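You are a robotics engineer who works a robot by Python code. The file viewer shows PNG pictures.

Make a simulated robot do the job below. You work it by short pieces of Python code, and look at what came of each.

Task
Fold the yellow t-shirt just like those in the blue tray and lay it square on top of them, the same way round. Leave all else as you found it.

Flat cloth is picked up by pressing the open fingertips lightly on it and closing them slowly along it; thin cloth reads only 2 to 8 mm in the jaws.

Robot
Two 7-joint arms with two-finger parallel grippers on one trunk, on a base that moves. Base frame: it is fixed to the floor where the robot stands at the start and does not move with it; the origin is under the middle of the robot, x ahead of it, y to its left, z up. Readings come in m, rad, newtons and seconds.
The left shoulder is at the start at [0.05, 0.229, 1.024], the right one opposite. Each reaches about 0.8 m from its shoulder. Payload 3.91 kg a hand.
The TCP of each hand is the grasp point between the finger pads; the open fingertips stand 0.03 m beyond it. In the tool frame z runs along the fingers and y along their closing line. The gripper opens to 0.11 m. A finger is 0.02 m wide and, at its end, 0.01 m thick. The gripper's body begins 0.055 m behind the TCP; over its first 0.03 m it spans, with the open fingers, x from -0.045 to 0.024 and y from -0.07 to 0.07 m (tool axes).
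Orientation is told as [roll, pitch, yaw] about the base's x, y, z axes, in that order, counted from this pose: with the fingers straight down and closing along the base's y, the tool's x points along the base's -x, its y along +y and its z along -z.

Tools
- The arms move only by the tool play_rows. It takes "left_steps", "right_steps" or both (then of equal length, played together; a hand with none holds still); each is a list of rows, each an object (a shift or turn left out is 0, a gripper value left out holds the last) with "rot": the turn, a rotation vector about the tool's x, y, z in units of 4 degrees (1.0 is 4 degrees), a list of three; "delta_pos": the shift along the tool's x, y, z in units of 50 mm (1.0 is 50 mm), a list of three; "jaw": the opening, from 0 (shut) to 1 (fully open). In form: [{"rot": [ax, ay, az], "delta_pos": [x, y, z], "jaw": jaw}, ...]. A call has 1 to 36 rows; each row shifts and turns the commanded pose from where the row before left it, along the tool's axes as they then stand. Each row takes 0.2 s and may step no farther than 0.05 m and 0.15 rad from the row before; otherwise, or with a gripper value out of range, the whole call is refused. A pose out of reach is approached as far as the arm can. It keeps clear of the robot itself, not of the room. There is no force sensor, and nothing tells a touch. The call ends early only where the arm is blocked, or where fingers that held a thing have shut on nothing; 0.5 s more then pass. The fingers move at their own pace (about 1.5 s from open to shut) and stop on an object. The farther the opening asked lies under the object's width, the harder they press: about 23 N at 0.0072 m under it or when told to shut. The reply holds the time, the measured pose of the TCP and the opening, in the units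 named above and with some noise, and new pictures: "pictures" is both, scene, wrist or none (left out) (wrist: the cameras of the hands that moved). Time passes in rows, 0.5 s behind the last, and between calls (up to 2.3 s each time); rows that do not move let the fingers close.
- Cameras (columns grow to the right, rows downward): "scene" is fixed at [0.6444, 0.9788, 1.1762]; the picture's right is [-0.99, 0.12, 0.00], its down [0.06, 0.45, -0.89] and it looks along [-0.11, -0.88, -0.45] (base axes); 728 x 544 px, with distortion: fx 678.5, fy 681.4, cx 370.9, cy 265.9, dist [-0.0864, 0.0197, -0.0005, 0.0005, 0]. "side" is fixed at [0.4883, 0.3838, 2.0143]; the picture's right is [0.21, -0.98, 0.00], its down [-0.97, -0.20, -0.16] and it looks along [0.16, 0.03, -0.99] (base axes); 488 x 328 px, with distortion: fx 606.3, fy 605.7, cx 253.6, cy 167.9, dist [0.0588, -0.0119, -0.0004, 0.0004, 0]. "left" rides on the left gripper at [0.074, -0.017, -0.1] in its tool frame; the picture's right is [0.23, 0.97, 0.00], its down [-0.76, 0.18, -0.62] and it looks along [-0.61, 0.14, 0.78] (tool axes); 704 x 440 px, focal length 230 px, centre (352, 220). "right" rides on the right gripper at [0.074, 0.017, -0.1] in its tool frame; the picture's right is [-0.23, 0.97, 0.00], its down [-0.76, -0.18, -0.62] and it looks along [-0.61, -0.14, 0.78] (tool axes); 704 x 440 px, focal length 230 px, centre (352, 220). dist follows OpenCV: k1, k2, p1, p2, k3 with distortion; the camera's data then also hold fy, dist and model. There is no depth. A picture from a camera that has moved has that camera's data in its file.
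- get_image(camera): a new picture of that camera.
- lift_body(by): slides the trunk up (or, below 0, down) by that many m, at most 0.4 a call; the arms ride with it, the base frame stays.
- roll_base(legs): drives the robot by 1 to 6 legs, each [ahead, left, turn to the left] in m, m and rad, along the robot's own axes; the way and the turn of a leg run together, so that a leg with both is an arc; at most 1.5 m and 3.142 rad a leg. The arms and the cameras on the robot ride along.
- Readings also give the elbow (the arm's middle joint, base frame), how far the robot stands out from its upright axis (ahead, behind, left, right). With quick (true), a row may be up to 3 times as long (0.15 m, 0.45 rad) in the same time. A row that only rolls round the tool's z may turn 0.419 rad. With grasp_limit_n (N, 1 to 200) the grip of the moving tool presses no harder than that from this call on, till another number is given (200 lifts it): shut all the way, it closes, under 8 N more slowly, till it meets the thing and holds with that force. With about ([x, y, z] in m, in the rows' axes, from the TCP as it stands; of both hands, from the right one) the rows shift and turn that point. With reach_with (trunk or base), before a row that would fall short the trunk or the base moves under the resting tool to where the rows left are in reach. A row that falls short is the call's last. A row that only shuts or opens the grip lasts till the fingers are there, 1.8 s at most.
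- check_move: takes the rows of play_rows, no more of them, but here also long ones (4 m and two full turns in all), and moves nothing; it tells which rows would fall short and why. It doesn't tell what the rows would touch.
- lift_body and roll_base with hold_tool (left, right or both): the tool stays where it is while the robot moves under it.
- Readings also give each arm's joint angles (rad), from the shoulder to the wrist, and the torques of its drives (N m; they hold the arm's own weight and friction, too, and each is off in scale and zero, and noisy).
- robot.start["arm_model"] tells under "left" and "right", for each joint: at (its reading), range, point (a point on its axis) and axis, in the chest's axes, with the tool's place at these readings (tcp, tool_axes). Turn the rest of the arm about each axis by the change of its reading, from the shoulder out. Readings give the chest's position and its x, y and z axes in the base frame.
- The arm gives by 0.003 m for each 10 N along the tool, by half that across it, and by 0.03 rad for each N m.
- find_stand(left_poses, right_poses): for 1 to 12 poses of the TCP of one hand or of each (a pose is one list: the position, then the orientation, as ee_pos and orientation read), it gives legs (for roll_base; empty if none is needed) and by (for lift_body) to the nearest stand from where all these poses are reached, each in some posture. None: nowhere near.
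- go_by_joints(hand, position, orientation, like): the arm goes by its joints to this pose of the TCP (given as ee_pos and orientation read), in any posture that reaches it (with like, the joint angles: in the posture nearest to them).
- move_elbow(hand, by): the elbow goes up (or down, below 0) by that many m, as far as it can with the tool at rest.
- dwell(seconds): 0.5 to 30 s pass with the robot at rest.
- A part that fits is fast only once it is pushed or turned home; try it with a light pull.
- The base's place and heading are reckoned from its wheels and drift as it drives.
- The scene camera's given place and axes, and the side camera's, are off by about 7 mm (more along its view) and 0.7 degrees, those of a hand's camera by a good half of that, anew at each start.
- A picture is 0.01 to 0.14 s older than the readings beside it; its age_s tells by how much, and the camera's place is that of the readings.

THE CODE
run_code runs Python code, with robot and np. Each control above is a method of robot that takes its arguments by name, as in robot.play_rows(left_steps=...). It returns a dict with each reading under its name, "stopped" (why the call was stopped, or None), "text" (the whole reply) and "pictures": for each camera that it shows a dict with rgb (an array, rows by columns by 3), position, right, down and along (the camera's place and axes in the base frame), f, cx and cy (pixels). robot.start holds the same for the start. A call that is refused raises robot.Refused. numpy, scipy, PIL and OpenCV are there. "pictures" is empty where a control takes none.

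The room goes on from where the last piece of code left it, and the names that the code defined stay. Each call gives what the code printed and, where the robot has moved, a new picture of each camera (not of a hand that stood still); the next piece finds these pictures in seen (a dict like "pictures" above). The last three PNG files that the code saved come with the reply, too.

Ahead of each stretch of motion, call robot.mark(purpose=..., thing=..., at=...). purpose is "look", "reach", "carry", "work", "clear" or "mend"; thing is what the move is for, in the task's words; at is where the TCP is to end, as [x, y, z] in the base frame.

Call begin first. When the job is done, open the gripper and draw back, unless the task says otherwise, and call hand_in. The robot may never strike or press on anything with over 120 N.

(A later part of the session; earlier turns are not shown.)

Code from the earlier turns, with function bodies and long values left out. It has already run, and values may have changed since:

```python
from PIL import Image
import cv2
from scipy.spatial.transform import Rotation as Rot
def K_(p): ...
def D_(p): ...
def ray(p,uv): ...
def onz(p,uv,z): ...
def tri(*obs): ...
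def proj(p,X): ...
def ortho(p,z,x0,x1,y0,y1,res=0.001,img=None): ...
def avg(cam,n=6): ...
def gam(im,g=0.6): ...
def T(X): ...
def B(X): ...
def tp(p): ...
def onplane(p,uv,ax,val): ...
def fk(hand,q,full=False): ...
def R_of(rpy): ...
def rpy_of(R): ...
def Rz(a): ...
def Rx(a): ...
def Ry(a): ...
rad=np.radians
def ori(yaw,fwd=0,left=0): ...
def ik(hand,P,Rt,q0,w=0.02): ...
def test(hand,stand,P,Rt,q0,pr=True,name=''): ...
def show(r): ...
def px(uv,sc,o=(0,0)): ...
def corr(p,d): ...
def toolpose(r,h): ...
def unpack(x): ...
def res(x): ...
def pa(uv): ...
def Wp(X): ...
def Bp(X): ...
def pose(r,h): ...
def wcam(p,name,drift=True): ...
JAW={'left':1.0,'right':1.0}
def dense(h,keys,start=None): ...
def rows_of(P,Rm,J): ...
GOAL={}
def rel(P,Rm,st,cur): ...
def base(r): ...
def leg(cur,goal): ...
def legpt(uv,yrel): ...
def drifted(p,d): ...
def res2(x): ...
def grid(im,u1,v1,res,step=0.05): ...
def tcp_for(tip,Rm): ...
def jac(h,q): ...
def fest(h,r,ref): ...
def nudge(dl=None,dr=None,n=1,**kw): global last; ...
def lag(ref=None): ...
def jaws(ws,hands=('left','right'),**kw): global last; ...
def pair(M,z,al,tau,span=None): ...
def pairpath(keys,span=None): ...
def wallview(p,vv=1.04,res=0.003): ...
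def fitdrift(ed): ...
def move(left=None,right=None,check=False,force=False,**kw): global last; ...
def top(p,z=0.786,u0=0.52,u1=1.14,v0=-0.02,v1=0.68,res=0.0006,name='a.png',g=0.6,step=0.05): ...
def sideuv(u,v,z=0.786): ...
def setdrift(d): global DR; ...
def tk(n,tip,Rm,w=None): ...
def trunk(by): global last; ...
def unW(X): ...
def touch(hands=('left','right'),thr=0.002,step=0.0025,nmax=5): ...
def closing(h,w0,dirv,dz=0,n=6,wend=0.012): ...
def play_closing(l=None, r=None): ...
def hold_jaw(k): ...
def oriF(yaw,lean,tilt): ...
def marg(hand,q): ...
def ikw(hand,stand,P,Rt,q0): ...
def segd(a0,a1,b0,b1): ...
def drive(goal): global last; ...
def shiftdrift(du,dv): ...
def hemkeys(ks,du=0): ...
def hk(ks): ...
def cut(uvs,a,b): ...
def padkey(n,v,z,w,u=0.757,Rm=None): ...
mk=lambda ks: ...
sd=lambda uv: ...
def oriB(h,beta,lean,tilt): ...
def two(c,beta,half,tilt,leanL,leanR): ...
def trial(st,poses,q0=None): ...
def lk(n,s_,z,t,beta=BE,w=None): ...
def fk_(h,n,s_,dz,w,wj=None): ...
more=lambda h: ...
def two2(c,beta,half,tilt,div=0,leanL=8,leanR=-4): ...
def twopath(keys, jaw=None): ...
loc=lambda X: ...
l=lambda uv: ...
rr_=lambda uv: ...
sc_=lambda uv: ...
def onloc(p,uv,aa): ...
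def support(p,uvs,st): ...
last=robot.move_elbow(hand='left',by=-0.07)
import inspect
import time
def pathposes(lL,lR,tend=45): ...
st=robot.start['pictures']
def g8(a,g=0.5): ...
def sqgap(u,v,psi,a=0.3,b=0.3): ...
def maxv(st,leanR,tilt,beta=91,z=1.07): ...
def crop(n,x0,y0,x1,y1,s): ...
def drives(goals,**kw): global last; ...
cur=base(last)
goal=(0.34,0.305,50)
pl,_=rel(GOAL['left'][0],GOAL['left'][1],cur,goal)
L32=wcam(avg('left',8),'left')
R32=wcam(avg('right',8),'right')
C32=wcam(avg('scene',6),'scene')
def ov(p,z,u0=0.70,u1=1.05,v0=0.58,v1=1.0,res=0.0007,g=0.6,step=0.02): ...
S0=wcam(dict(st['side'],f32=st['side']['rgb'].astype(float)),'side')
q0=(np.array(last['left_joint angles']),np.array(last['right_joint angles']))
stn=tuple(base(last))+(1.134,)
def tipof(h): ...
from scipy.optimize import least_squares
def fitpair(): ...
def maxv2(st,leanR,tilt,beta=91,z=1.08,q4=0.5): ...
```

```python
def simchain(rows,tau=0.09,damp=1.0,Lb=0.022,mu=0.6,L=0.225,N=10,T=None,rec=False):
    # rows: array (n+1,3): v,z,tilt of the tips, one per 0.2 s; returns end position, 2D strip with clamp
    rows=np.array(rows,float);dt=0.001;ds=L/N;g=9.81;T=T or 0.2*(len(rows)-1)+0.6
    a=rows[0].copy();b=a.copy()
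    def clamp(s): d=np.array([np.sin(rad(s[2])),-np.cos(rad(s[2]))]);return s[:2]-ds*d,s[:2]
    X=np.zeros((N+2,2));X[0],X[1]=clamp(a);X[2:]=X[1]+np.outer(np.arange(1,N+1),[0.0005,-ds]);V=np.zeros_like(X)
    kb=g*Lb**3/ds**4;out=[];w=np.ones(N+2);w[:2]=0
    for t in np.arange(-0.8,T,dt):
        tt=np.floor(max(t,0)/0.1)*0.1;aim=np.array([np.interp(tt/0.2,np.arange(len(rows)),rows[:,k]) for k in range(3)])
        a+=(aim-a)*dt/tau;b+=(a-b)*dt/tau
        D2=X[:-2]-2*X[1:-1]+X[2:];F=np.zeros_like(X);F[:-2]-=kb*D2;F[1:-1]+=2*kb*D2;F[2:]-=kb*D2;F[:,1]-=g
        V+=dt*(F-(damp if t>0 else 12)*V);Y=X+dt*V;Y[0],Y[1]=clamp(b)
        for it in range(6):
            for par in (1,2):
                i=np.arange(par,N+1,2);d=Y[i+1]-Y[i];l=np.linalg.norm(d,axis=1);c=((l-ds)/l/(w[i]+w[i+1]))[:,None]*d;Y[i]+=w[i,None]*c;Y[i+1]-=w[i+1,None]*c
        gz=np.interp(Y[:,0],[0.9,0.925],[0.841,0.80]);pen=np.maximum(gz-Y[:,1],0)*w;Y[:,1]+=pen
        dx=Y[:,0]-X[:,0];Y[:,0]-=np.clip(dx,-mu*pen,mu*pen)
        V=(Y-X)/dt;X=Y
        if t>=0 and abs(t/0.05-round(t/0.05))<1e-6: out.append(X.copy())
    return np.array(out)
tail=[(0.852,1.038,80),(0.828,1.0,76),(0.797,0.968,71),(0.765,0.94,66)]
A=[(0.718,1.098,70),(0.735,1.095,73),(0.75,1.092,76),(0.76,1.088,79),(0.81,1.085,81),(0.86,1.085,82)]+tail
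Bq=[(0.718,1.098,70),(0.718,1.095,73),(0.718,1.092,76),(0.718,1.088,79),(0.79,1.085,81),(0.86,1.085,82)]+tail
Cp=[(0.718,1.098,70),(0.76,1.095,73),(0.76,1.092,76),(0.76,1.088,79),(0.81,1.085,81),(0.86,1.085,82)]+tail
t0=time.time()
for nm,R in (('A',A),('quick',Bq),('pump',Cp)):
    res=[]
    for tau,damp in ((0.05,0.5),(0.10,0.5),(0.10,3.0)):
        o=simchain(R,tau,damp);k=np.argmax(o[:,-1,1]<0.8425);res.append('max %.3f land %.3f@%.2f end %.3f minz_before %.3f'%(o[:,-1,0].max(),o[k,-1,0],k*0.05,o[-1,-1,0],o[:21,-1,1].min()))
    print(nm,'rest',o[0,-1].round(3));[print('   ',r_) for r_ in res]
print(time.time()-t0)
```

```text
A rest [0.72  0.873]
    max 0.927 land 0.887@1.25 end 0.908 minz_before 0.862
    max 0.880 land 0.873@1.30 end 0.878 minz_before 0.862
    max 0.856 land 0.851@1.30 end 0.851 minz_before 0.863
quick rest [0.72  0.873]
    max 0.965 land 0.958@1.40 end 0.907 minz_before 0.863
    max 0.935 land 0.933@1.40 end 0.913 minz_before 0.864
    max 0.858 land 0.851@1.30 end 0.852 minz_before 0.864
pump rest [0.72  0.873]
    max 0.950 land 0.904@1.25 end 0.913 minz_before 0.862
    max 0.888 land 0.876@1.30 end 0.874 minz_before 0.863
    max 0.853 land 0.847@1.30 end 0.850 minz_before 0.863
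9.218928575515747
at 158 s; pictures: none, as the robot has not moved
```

```python
def simbatch(cands,pars,Lb=0.022,mu=0.6,L=0.225,N=10):
    n=max(len(c) for c in cands);Rr=np.array([list(c)+[c[-1]]*(n-len(c)) for c in cands for _ in pars],float);P_=np.array([p for _ in cands for p in pars],float);B=len(Rr)
    dt=0.001;ds=L/N;g=9.81;T=0.2*(n-1)+0.6;tau=P_[:,0:1];damp=P_[:,1][:,None,None];Lb=P_[:,2][:,None,None]
    a=Rr[:,0].copy();b=a.copy()
    def clamp(s): d=np.stack([np.sin(rad(s[:,2])),-np.cos(rad(s[:,2]))],1);return s[:,:2]-ds*d,s[:,:2]
    X=np.zeros((B,N+2,2));X[:,0],X[:,1]=clamp(a);X[:,2:]=X[:,1:2]+np.outer(np.arange(1,N+1),[0.0005,-ds]);V=np.zeros_like(X)
    kb=g*Lb**3/ds**4;out=[];w=np.ones(N+2);w[:2]=0
    for t in np.arange(-0.8,T,dt):
        k=min(np.floor(max(t,0)/0.1+1e-9)/2,n-1);k0=int(k);k1=min(k0+1,n-1);aim=Rr[:,k0]+(k-k0)*(Rr[:,k1]-Rr[:,k0])
        a+=(aim-a)*dt/tau;b+=(a-b)*dt/tau
        D2=X[:,:-2]-2*X[:,1:-1]+X[:,2:];F=np.zeros_like(X);F[:,:-2]-=kb*D2;F[:,1:-1]+=2*kb*D2;F[:,2:]-=kb*D2;F[:,:,1]-=g
        V+=dt*(F-(damp if t>0 else 12)*V);Y=X+dt*V;Y[:,0],Y[:,1]=clamp(b)
        for it in range(6):
            for par in (1,2):
                i=np.arange(par,N+1,2);d=Y[:,i+1]-Y[:,i];l=np.linalg.norm(d,axis=2);c=((l-ds)/l/(w[i]+w[i+1]))[...,None]*d;Y[:,i]+=w[i,None]*c;Y[:,i+1]-=w[i+1,None]*c
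        gz=np.interp(Y[...,0],[0.9,0.925],[0.841,0.80]);pen=np.maximum(gz-Y[...,1],0)*w;Y[...,1]+=pen
        dx=Y[...,0]-X[...,0];Y[...,0]-=np.clip(dx,-mu*pen,mu*pen)
        V=(Y-X)/dt;X=Y
        if t>=0 and abs(t/0.05-round(t/0.05))<1e-6: out.append(X.copy())
    return np.array(out).transpose(1,0,2,3).reshape(len(cands),len(pars),-1,N+2,2)
pars=[(0.05,0.5,0.022),(0.05,2,0.022),(0.10,0.5,0.022),(0.10,2,0.022),(0.08,4,0.022),(0.08,1,0.035)]
tl=[(0.84,1.02,78),(0.815,0.985,74),(0.785,0.955,69),(0.755,0.93,64)]
C={}
C['n3']=[(0.718,1.098,70),(0.735,1.102,73),(0.75,1.106,76),(0.76,1.11,79),(0.81,1.11,81),(0.86,1.11,82),(0.856,1.062,81)]+tl
C['n3b']=[(0.718,1.098,70),(0.718,1.102,73),(0.715,1.106,76),(0.71,1.11,79),(0.76,1.11,81),(0.81,1.11,81),(0.86,1.11,82),(0.856,1.062,81)]+tl
C['q']=[(0.718,1.098,70),(0.718,1.104,74),(0.718,1.11,78),(0.79,1.11,81),(0.86,1.11,82),(0.856,1.062,81)]+tl
C['qw']=[(0.718,1.098,70),(0.70,1.104,74),(0.68,1.11,78),(0.77,1.11,81),(0.86,1.11,82),(0.856,1.062,81)]+tl
C['qh']=[(0.718,1.098,70),(0.718,1.104,74),(0.718,1.11,78),(0.79,1.11,81),(0.86,1.11,82),(0.86,1.085,82),(0.845,1.02,79)]+tl[1:]
C['qwh']=[(0.718,1.098,70),(0.70,1.104,74),(0.68,1.11,78),(0.77,1.11,81),(0.86,1.11,82),(0.86,1.085,82),(0.845,1.02,79)]+tl[1:]
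C['qw2']=[(0.718,1.098,70),(0.69,1.104,74),(0.66,1.11,78),(0.76,1.11,81),(0.86,1.11,82),(0.86,1.075,82),(0.845,1.02,79)]+tl[1:]
t0=time.time();O=simbatch(list(C.values()),pars);print(time.time()-t0)
for nm,o in zip(C,O):
    s=''
    for x in o:
        k=np.argmax(x[:,-1,1]<0.8425);s+=' | %.3f %.3f %.3f'%(x[:,-1,0].max(),x[k,-1,0],x[-1,-1,0])
    print('%4s'%nm,s)
```

```text
2.323673963546753
  n3  | 0.930 0.929 0.915 | 0.912 0.912 0.904 | 0.911 0.908 0.903 | 0.895 0.895 0.883 | 0.889 0.881 0.888 | 0.920 0.919 0.917
 n3b  | 0.928 0.905 0.898 | 0.914 0.904 0.904 | 0.909 0.895 0.882 | 0.895 0.893 0.884 | 0.893 0.887 0.889 | 0.917 0.902 0.901
   q  | 0.966 0.943 0.903 | 0.938 0.928 0.916 | 0.937 0.928 0.903 | 0.915 0.913 0.908 | 0.908 0.908 0.906 | 0.948 0.928 0.919
  qw  | 1.006 0.945 0.835 | 0.967 0.932 0.911 | 0.969 0.936 0.898 | 0.936 0.922 0.915 | 0.913 0.913 0.909 | 0.979 0.924 0.919
  qh  | 0.968 0.929 0.907 | 0.944 0.921 0.916 | 0.941 0.918 0.904 | 0.918 0.910 0.904 | 0.909 0.905 0.905 | 0.950 0.914 0.916
 qwh  | 1.010 0.918 0.876 | 0.975 0.948 0.911 | 0.975 0.912 0.890 | 0.940 0.930 0.908 | 0.919 0.919 0.912 | 0.983 0.941 0.918
 qw2  | 1.026 0.919 0.826 | 0.986 0.956 0.909 | 0.989 0.918 0.893 | 0.950 0.938 0.913 | 0.925 0.925 0.916 | 0.996 0.949 0.917
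at 158 s; pictures: none, as the robot has not moved
```

```python
x0,_=fitpair()
keys=[(0,*x0[:3],x0[3],0.0645,x0[5],0,x0[6],x0[7]),
(1,0.815,0.716,1.102,86,0.064,73,0,11.5,0),
(2,0.845,0.714,1.107,87,0.0635,76,0,12,2),
(3,0.868,0.716,1.110,88,0.063,78,0,13,4),
(4,0.869,0.789,1.110,88,0.063,81,0,14,8),
(5,0.869,0.862,1.110,88,0.063,82,0,15,12),
(6,0.869,0.858,1.062,89,0.063,81,0,15,12),
(7,0.870,0.838,1.020,90,0.0635,78,0,14,9),
(8,0.871,0.810,0.985,91,0.064,74,0,13,6),
(9,0.872,0.780,0.955,91,0.0645,68,0,12,3)]
DL,DRt=twopath(keys)
qL,qR=q0
for i in range(1,10):
    a,e1,PL=ikw('left',stn,DL[0][i],DL[1][i],qL);b,e2,PR=ikw('right',stn,DRt[0][i],DRt[1][i],qR)
    print(i,'err %.4f %.4f dq %.2f %.2f q4R %.2f m %.2f %.2f d %.2f'%(e1,e2,np.abs(a-qL).max(),np.abs(b-qR).max(),b[3],marg('left',a),marg('right',b),segd(PL[3],PL[5],PR[3],PR[5])),PL[3].round(2));qL,qR=a,b
try:
    print(robot.check_move(left_steps=rows_of(*DL),right_steps=rows_of(*DRt),quick=True)['text'])
except Exception as e: print('ERR',repr(e))
```

```text
1 err 0.0000 0.0000 dq 0.13 0.13 q4R 1.52 m 0.12 1.00 d 0.17 [0.45 0.69 1.23]
2 err 0.0000 0.0000 dq 0.17 0.14 q4R 1.43 m 0.17 1.05 d 0.16 [0.47 0.67 1.22]
3 err 0.0000 0.0000 dq 0.14 0.12 q4R 1.35 m 0.21 1.02 d 0.16 [0.49 0.65 1.21]
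4 err 0.0000 0.0000 dq 0.14 0.26 q4R 1.09 m 0.33 0.79 d 0.15 [0.47 0.68 1.21]
5 err 0.0000 0.0001 dq 0.17 0.45 q4R 0.65 m 0.43 0.48 d 0.13 [0.45 0.71 1.2 ]
6 err 0.0000 0.0001 dq 0.10 0.19 q4R 0.63 m 0.41 0.48 d 0.13 [0.46 0.71 1.17]
7 err 0.0000 0.0000 dq 0.08 0.23 q4R 0.67 m 0.36 0.52 d 0.13 [0.47 0.69 1.14]
8 err 0.0000 0.0000 dq 0.07 0.11 q4R 0.73 m 0.30 0.59 d 0.14 [0.48 0.68 1.12]
9 err 0.0000 0.0000 dq 0.06 0.11 q4R 0.80 m 0.26 0.64 d 0.14 [0.49 0.67 1.11]
ERR AssertionError((4, np.float64(0.07287725576759821), np.float64(0.05519152652812165)))
at 158 s; pictures: none, as the robot has not moved
```

```python
def rows_q(P,Rm,J):
    out=[]
    for i in range(1,len(P)):
        dp=Rm[i-1].T@(P[i]-P[i-1]);rv=Rot.from_matrix(Rm[i-1].T@Rm[i]).as_rotvec()
        out.append(dict(delta_pos=(dp/0.05).tolist(),rot=(rv/rad(4)).tolist(),jaw=float(np.clip(J[i],0,1))))
    return out
print(JAW,[round(np.linalg.norm(r_['delta_pos'])*0.05,3) for r_ in rows_q(*DRt)])
try:
    print(robot.check_move(left_steps=rows_q(*DL),right_steps=rows_q(*DRt))['text'])
except Exception as e: print('ERR',repr(e))
# where is the commanded pose vs. measured
for h in GOAL: print(h,GOAL[h][0],pose(last,h)[0])
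```

```text
{'left': np.float64(0.0), 'right': np.float64(0.0)} [np.float64(0.025), np.float64(0.029), np.float64(0.022), np.float64(0.073), np.float64(0.073), np.float64(0.048), np.float64(0.045), np.float64(0.043), np.float64(0.04)]
every row is in reach
left [0.7178 0.6961 1.1074] [0.7178 0.6961 1.1074]
right [0.8525 0.684  1.1055] [0.8525 0.684  1.1055]
at 158 s; pictures: scene, side
```

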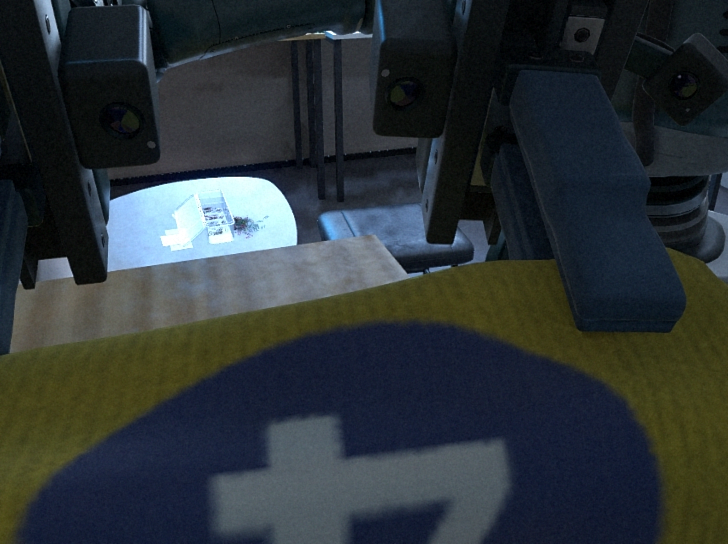

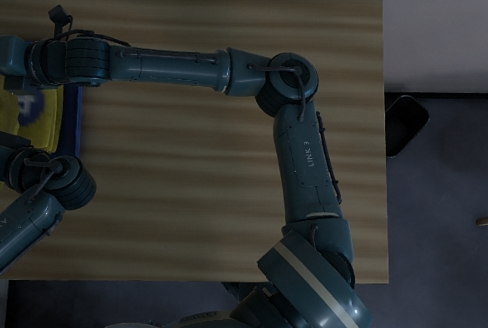

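```python
def playq(DL,DR_,**kw):
    global last
    a={};D={}
    for h,d in(('left',DL),('right',DR_)):
        if d is not None: D[h]=d;a[h+'_steps']=rows_q(*d)
    r=robot.play_rows(**a,**kw);last=r
    for h in D:
        JAW[h]=D[h][2][-1];GOAL[h]=(D[h][0][-1],D[h][1][-1]);p,R=pose(r,h)
        print(h,'at',p,'err',p-D[h][0][-1],'rot',Rot.from_matrix(R@D[h][1][-1].T).as_rotvec().round(3),'w',r[h+'_gripper_width'],'q',np.round(r[h+'_joint angles'],2),'elb',Wp(r[h+'_elbow']).round(2))
    print('t',r['time_s'],'stopped',r['stopped'],'chest z',r['chest position'][2])
    if r['stopped']:
        for h in GOAL: GOAL[h]=pose(r,h)
robot.mark(purpose='carry',thing='yellow t-shirt',at=Bp(DL[0][-1]).tolist())
playq(DL,DRt,quick=True)
L33=wcam(avg('left',6),'left');R33=wcam(avg('right',6),'right');r33=last
Image.fromarray(cv2.resize(np.vstack([g8(L33['f32'][:320],0.6),g8(R33['f32'][:320],0.6)]),None,fx=2,fy=2,interpolation=cv2.INTER_CUBIC)).save('a.png')
Image.fromarray(np.hstack([ov(L33,0.845),ov(R33,0.845)])).save('b.png')
```

```text
left at [0.8016 0.7518 0.966 ] err [-0.0001  0.0002  0.    ] rot [ 0.001 -0.001 -0.001] w 0.0081 q [ 1.57 -0.16 -1.96  0.98  0.62 -1.59  0.44] elb [0.49 0.66 1.13]
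right at [0.9351 0.7528 0.9636] err [-0.0003 -0.0005 -0.0001] rot [-0.     0.001 -0.001] w 0.0067 q [ 1.18  0.26 -0.96  0.79  1.66 -0.6  -2.37] elb [0.78 0.31 1.03]
t 160.7 stopped None chest z 1.1328
at 161 s; pictures: scene, right, left, side, a.png, b.png
```

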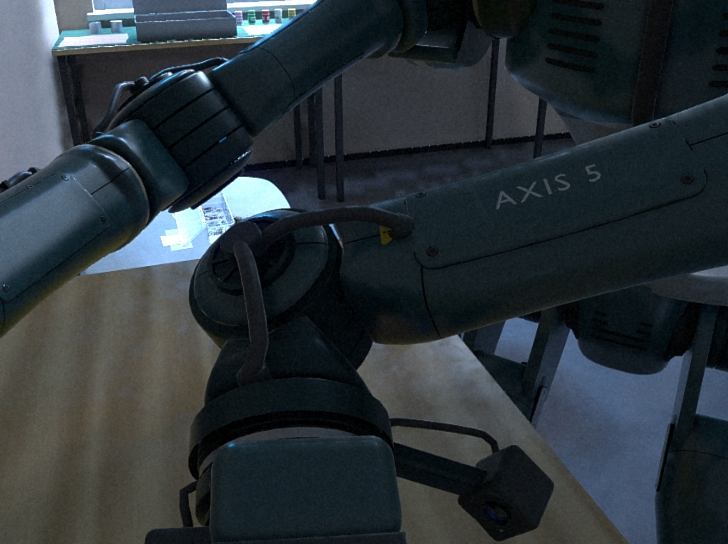

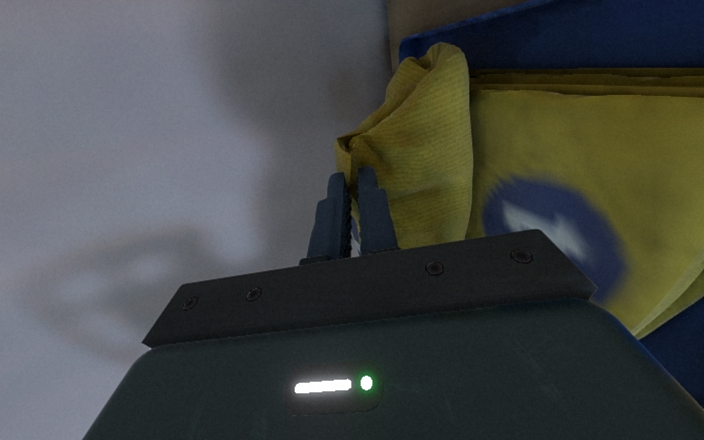

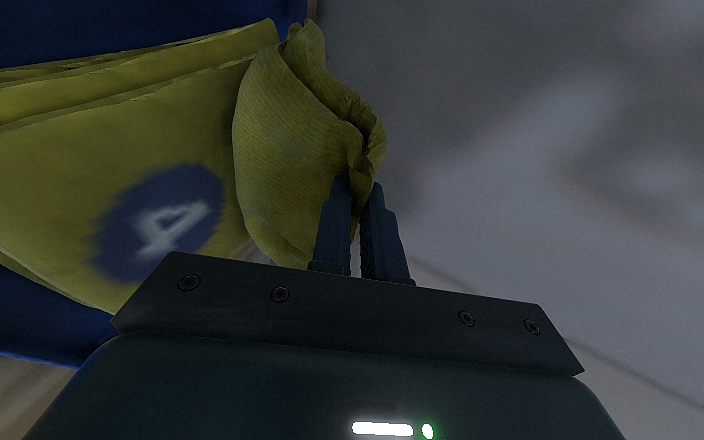

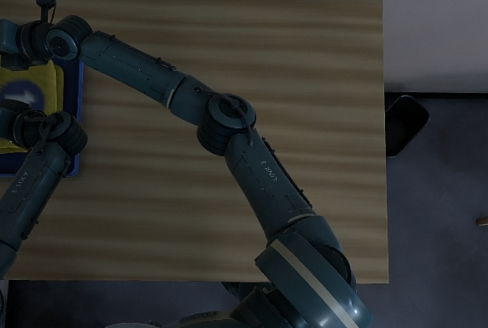

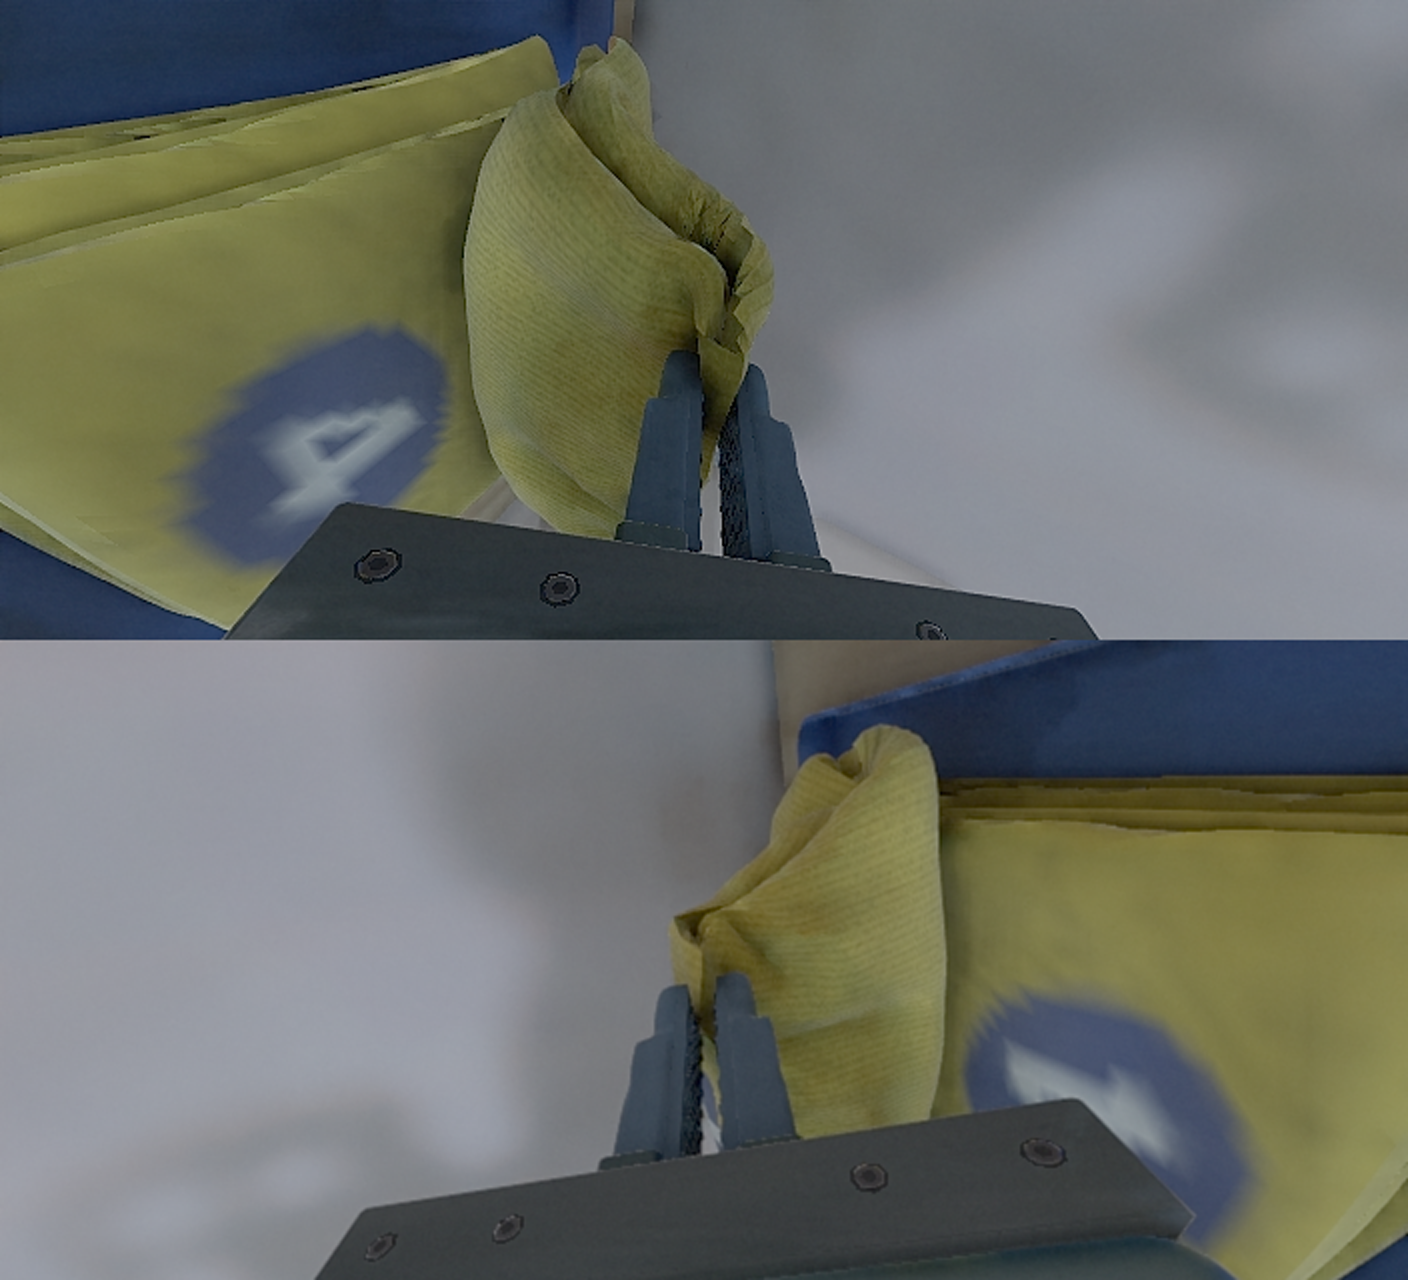

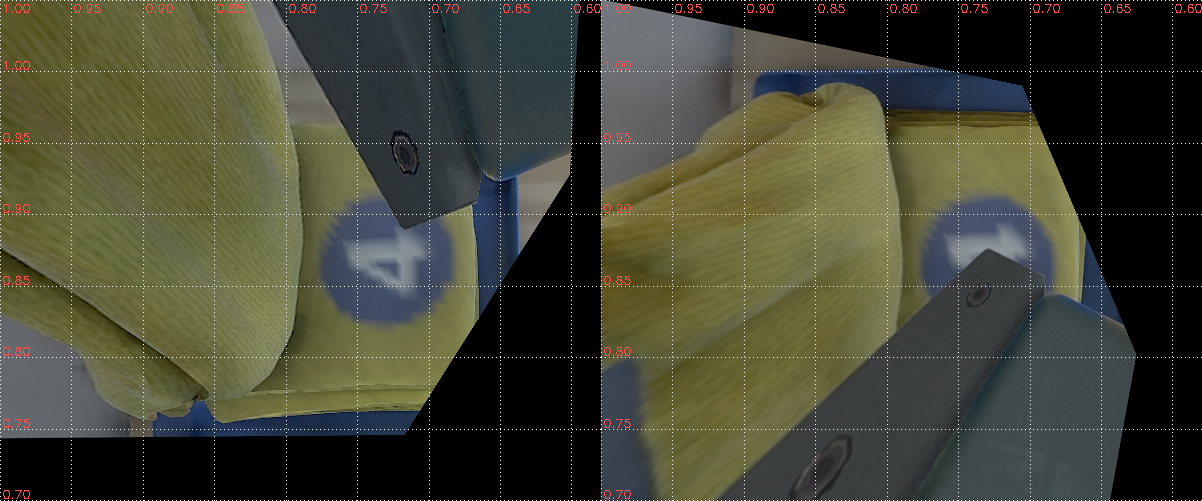

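```python
L33=wcam(avg('left',16),'left');R33=wcam(avg('right',16),'right')
a=cv2.resize(g8(L33['f32'][0:150,220:400],0.5),None,fx=5,fy=5,interpolation=cv2.INTER_CUBIC);b=cv2.resize(g8(R33['f32'][20:170,320:500],0.5),None,fx=5,fy=5,interpolation=cv2.INTER_CUBIC)
Image.fromarray(np.hstack([a,b])).save('a.png')
print(L33['position'],R33['position'])
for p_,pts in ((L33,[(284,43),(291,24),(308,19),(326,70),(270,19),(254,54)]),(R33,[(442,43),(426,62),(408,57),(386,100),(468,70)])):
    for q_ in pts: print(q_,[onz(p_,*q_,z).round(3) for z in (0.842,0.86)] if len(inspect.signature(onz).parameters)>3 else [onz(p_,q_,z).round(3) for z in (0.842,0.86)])
```

```text
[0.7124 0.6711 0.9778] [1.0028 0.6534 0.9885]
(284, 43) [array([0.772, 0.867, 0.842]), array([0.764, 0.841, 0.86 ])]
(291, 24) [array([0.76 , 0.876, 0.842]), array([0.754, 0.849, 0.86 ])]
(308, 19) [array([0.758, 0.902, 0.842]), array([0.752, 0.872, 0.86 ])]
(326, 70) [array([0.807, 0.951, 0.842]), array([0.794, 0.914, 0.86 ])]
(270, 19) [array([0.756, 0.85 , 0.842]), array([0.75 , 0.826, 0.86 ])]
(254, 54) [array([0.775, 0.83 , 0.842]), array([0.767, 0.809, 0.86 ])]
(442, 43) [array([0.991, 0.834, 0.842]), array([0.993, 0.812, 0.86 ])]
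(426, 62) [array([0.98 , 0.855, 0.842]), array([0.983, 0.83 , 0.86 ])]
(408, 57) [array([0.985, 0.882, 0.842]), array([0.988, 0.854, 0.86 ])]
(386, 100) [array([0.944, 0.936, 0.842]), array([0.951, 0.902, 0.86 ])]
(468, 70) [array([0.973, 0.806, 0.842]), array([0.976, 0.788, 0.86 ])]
at 161 s; pictures: a.png
```

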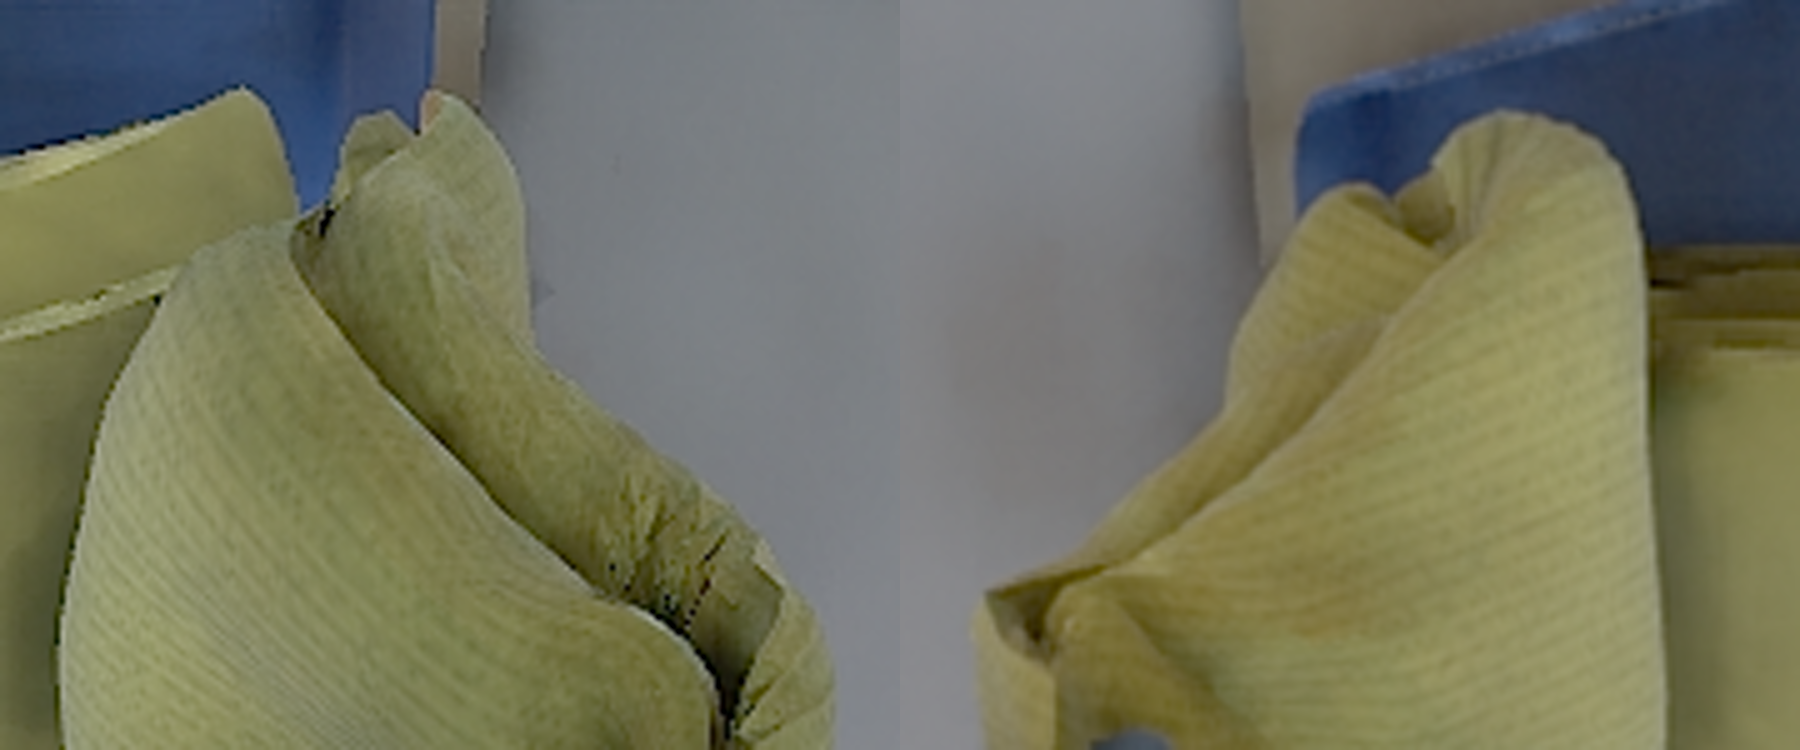

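```python
x0,e_=fitpair();print(x0,e_)
keys=[(0,*x0[:3],x0[3],0.0645,x0[5],0,x0[6],x0[7]),
(2,0.871,0.745,0.931,91,0.0645,65,0,11.5,1),
(4,0.8705,0.710,0.899,91,0.0645,62,0,11,0),
(7,0.870,0.681,0.866,91,0.0645,58,0,11,-1)]
DL,DRt=twopath(keys)
robot.mark(purpose='carry',thing='yellow t-shirt',at=Bp(DL[0][-1]).tolist())
move(DL,DRt)
L34=wcam(avg('left',10),'left');R34=wcam(avg('right',10),'right');S34=wcam(avg('side',10),'side');r34=last
Image.fromarray(cv2.resize(np.vstack([g8(L34['f32'][:300,100:560],0.55),g8(R34['f32'][:300,200:660],0.55)]),None,fx=2.6,fy=2.6,interpolation=cv2.INTER_CUBIC)).save('a.png')
Image.fromarray(np.hstack([ov(S34,0.852),ov(L34,0.85),ov(R34,0.85)])).save('b.png')
print(L34['position'],R34['position'])
```

```text
[ 0.872   0.78    0.955  91.      0.0645 68.     12.      3.    ] 6.051825707231728e-13
left at [0.8001 0.6544 0.8821] err [-0.0001 -0.0004  0.0005] rot [ 0.002 -0.004  0.003] w 0.0081 q [ 1.39 -0.31 -1.92  0.9   0.65 -1.63  0.56] elb [0.51 0.61 1.08]
right at [0.9356 0.6567 0.8791] err [ 0.0002  0.     -0.0003] rot [0.005 0.003 0.002] w 0.0067 q [ 1.02  0.52 -1.02  1.04  1.69 -0.68 -2.35] elb [0.8  0.23 1.  ]
t 162.5 stopped None chest z 1.1348
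[0.7122 0.5756 0.9078] [1.0105 0.5676 0.9179]
at 164 s; pictures: scene, right, left, side, a.png, b.png
```

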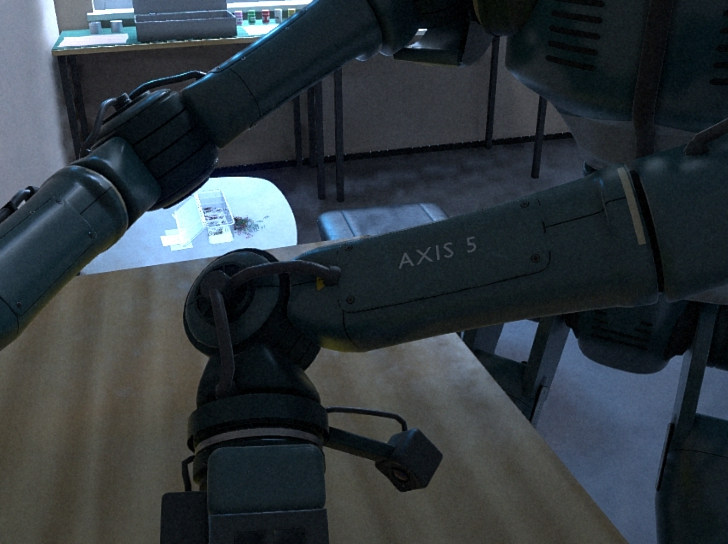

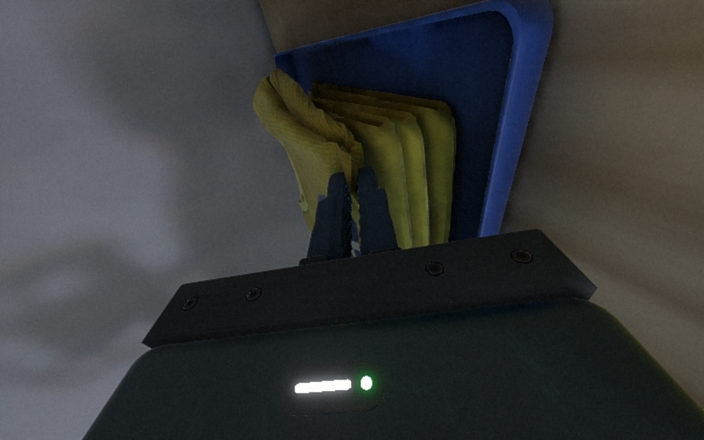

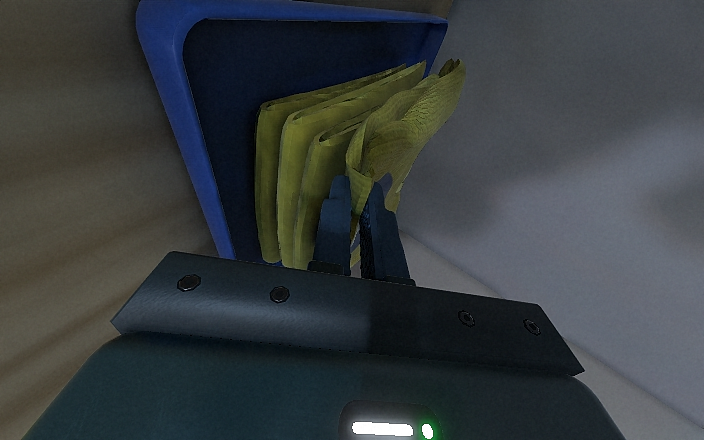

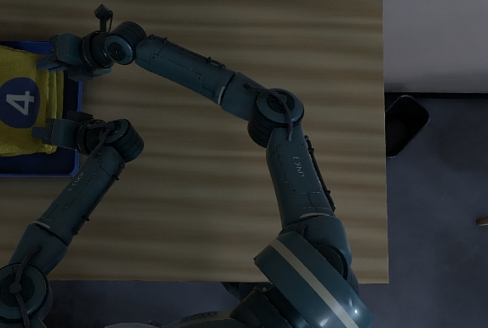

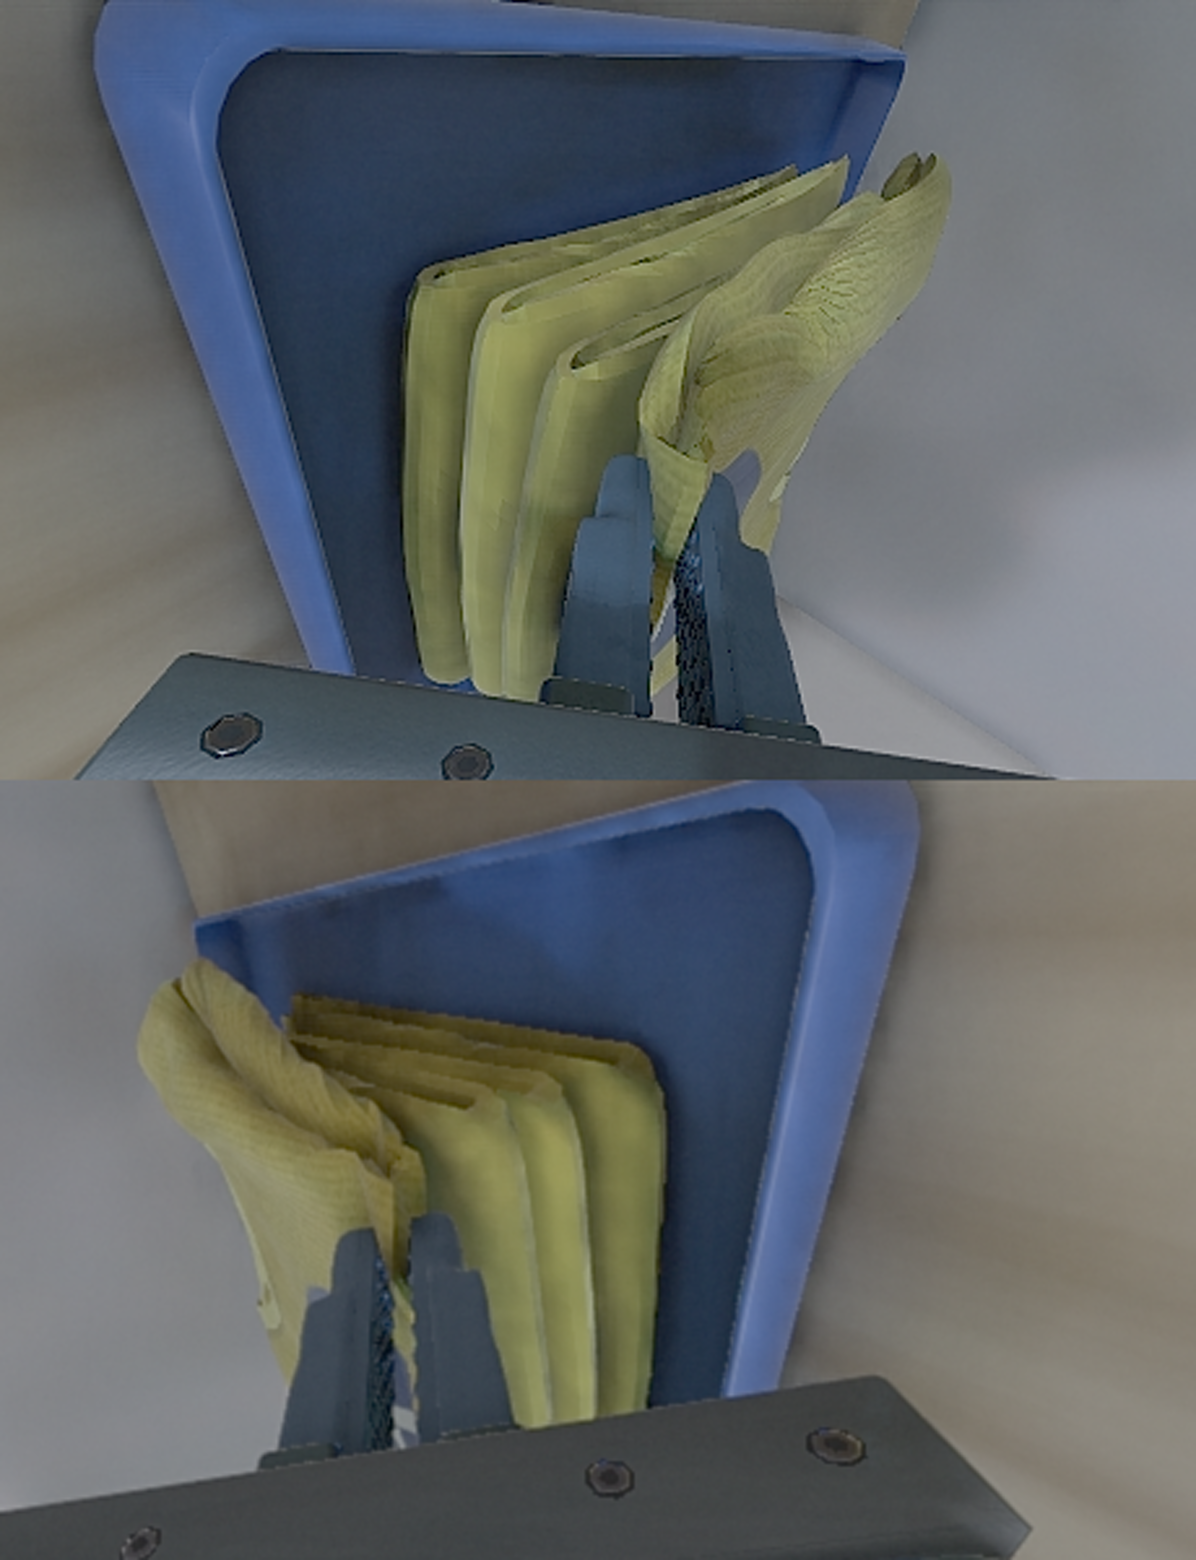

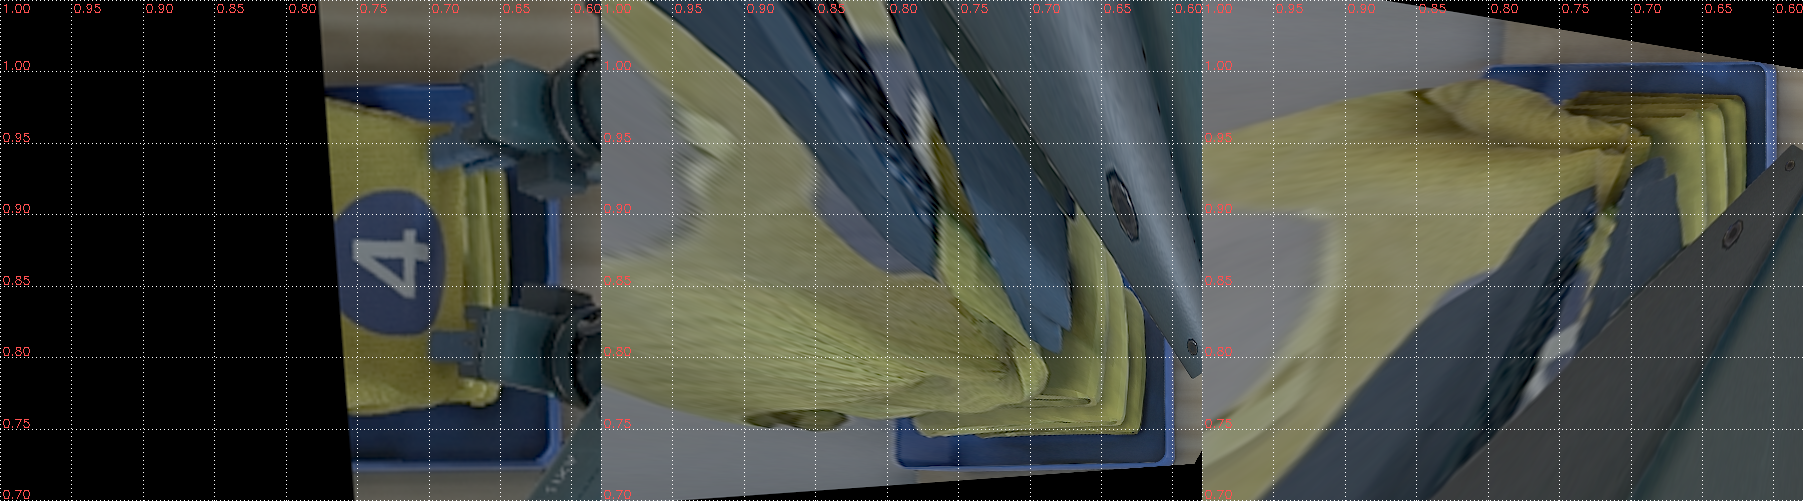

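```python
x0,e_=fitpair();print(x0,e_)
keys=[(0,*x0[:3],x0[3],0.0645,x0[5],0,x0[6],x0[7]),
(2,0.869,0.675,0.860,91,0.0645,58,0,11,-1),
(3,0.869,0.675,0.860,91,0.0645,58,0,11,-1),
(6,0.869,0.673,0.862,91,0.0645,58,0,11,-1),
(9,0.869,0.640,0.868,91,0.0645,56,0,11,-1)]
DL,DRt=twopath(keys,jaw=([0,2,3,9],[0,0,0.024,0.024]))
# onward: up and upright, opening on the way
def cont(D,h,keys):
    P,Rm,J=D;g=GOAL[h];j=JAW[h];GOAL[h]=(P[-1],Rm[-1]);JAW[h]=J[-1]
    try: E=dense(h,keys,GOAL[h])
    finally: GOAL[h]=g;JAW[h]=j
    return tuple(np.concatenate([a,b[1:]]) for a,b in zip(D,E))
RLv=oriB('left',88,14,32);RRv=oriB('right',88,2,38)
for s in trial(stn,[((tcp_for((0.79,0.72,1.0),RLv),RLv),(tcp_for((0.95,0.70,1.0),RRv),RRv))],(np.array(last['left_joint angles']),np.array(last['right_joint angles']))): print(s)
```

```text
[ 0.87    0.681   0.866  91.      0.0645 58.     11.     -1.    ] 3.857225649994689e-11
0.000/0.000 m0.40/0.78 q4 1.22/0.89 d0.21 elL [0.45 0.71 1.16]
at 164 s; pictures: none, as the robot has not moved
```

```python
RLm=oriB('left',90,12,48);RRm=oriB('right',90,0,50)
DL2=cont(DL,'left',[tk(3,(0.80,0.635,0.925),RLm,0.05),tk(8,(0.79,0.72,1.0),RLv,0.10)])
DR2=cont(DRt,'right',[tk(3,(0.94,0.635,0.925),RRm,0.05),tk(8,(0.95,0.70,1.0),RRv,0.10)])
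robot.mark(purpose='clear',thing='yellow t-shirt',at=Bp(DL2[0][-1]).tolist())
move(DL2,DR2)
L35=wcam(avg('left',10),'left');R35=wcam(avg('right',10),'right');S35=wcam(avg('side',10),'side');r35=last
Image.fromarray(cv2.resize(np.vstack([g8(L35['f32'][:300,100:560],0.55),g8(R35['f32'][:300,160:620],0.55)]),None,fx=2.6,fy=2.6,interpolation=cv2.INTER_CUBIC)).save('a.png')
Image.fromarray(np.hstack([ov(S35,0.852),ov(L35,0.852),ov(R35,0.852)])).save('b.png')
print(L35['position'],R35['position'])
```

```text
left at [0.7817 0.7044 1.0253] err [-0.0005 -0.0004  0.0006] rot [-0.004 -0.004 -0.004] w 0.0999 q [ 1.64  0.06 -1.52  1.23  1.02 -1.6   0.28] elb [0.45 0.72 1.16]
right at [0.9482 0.6805 1.0234] err [-0.0001 -0.0011 -0.0002] rot [-0.001 -0.003  0.002] w 0.1002 q [ 1.49  0.38 -1.22  0.88  1.49 -1.13 -1.92] elb [0.81 0.3  1.12]
t 168.0 stopped None chest z 1.1337
[0.6859 0.653  1.0781] [1.0133 0.6043 1.0947]
at 168 s; pictures: scene, right, left, side, a.png, b.png
```

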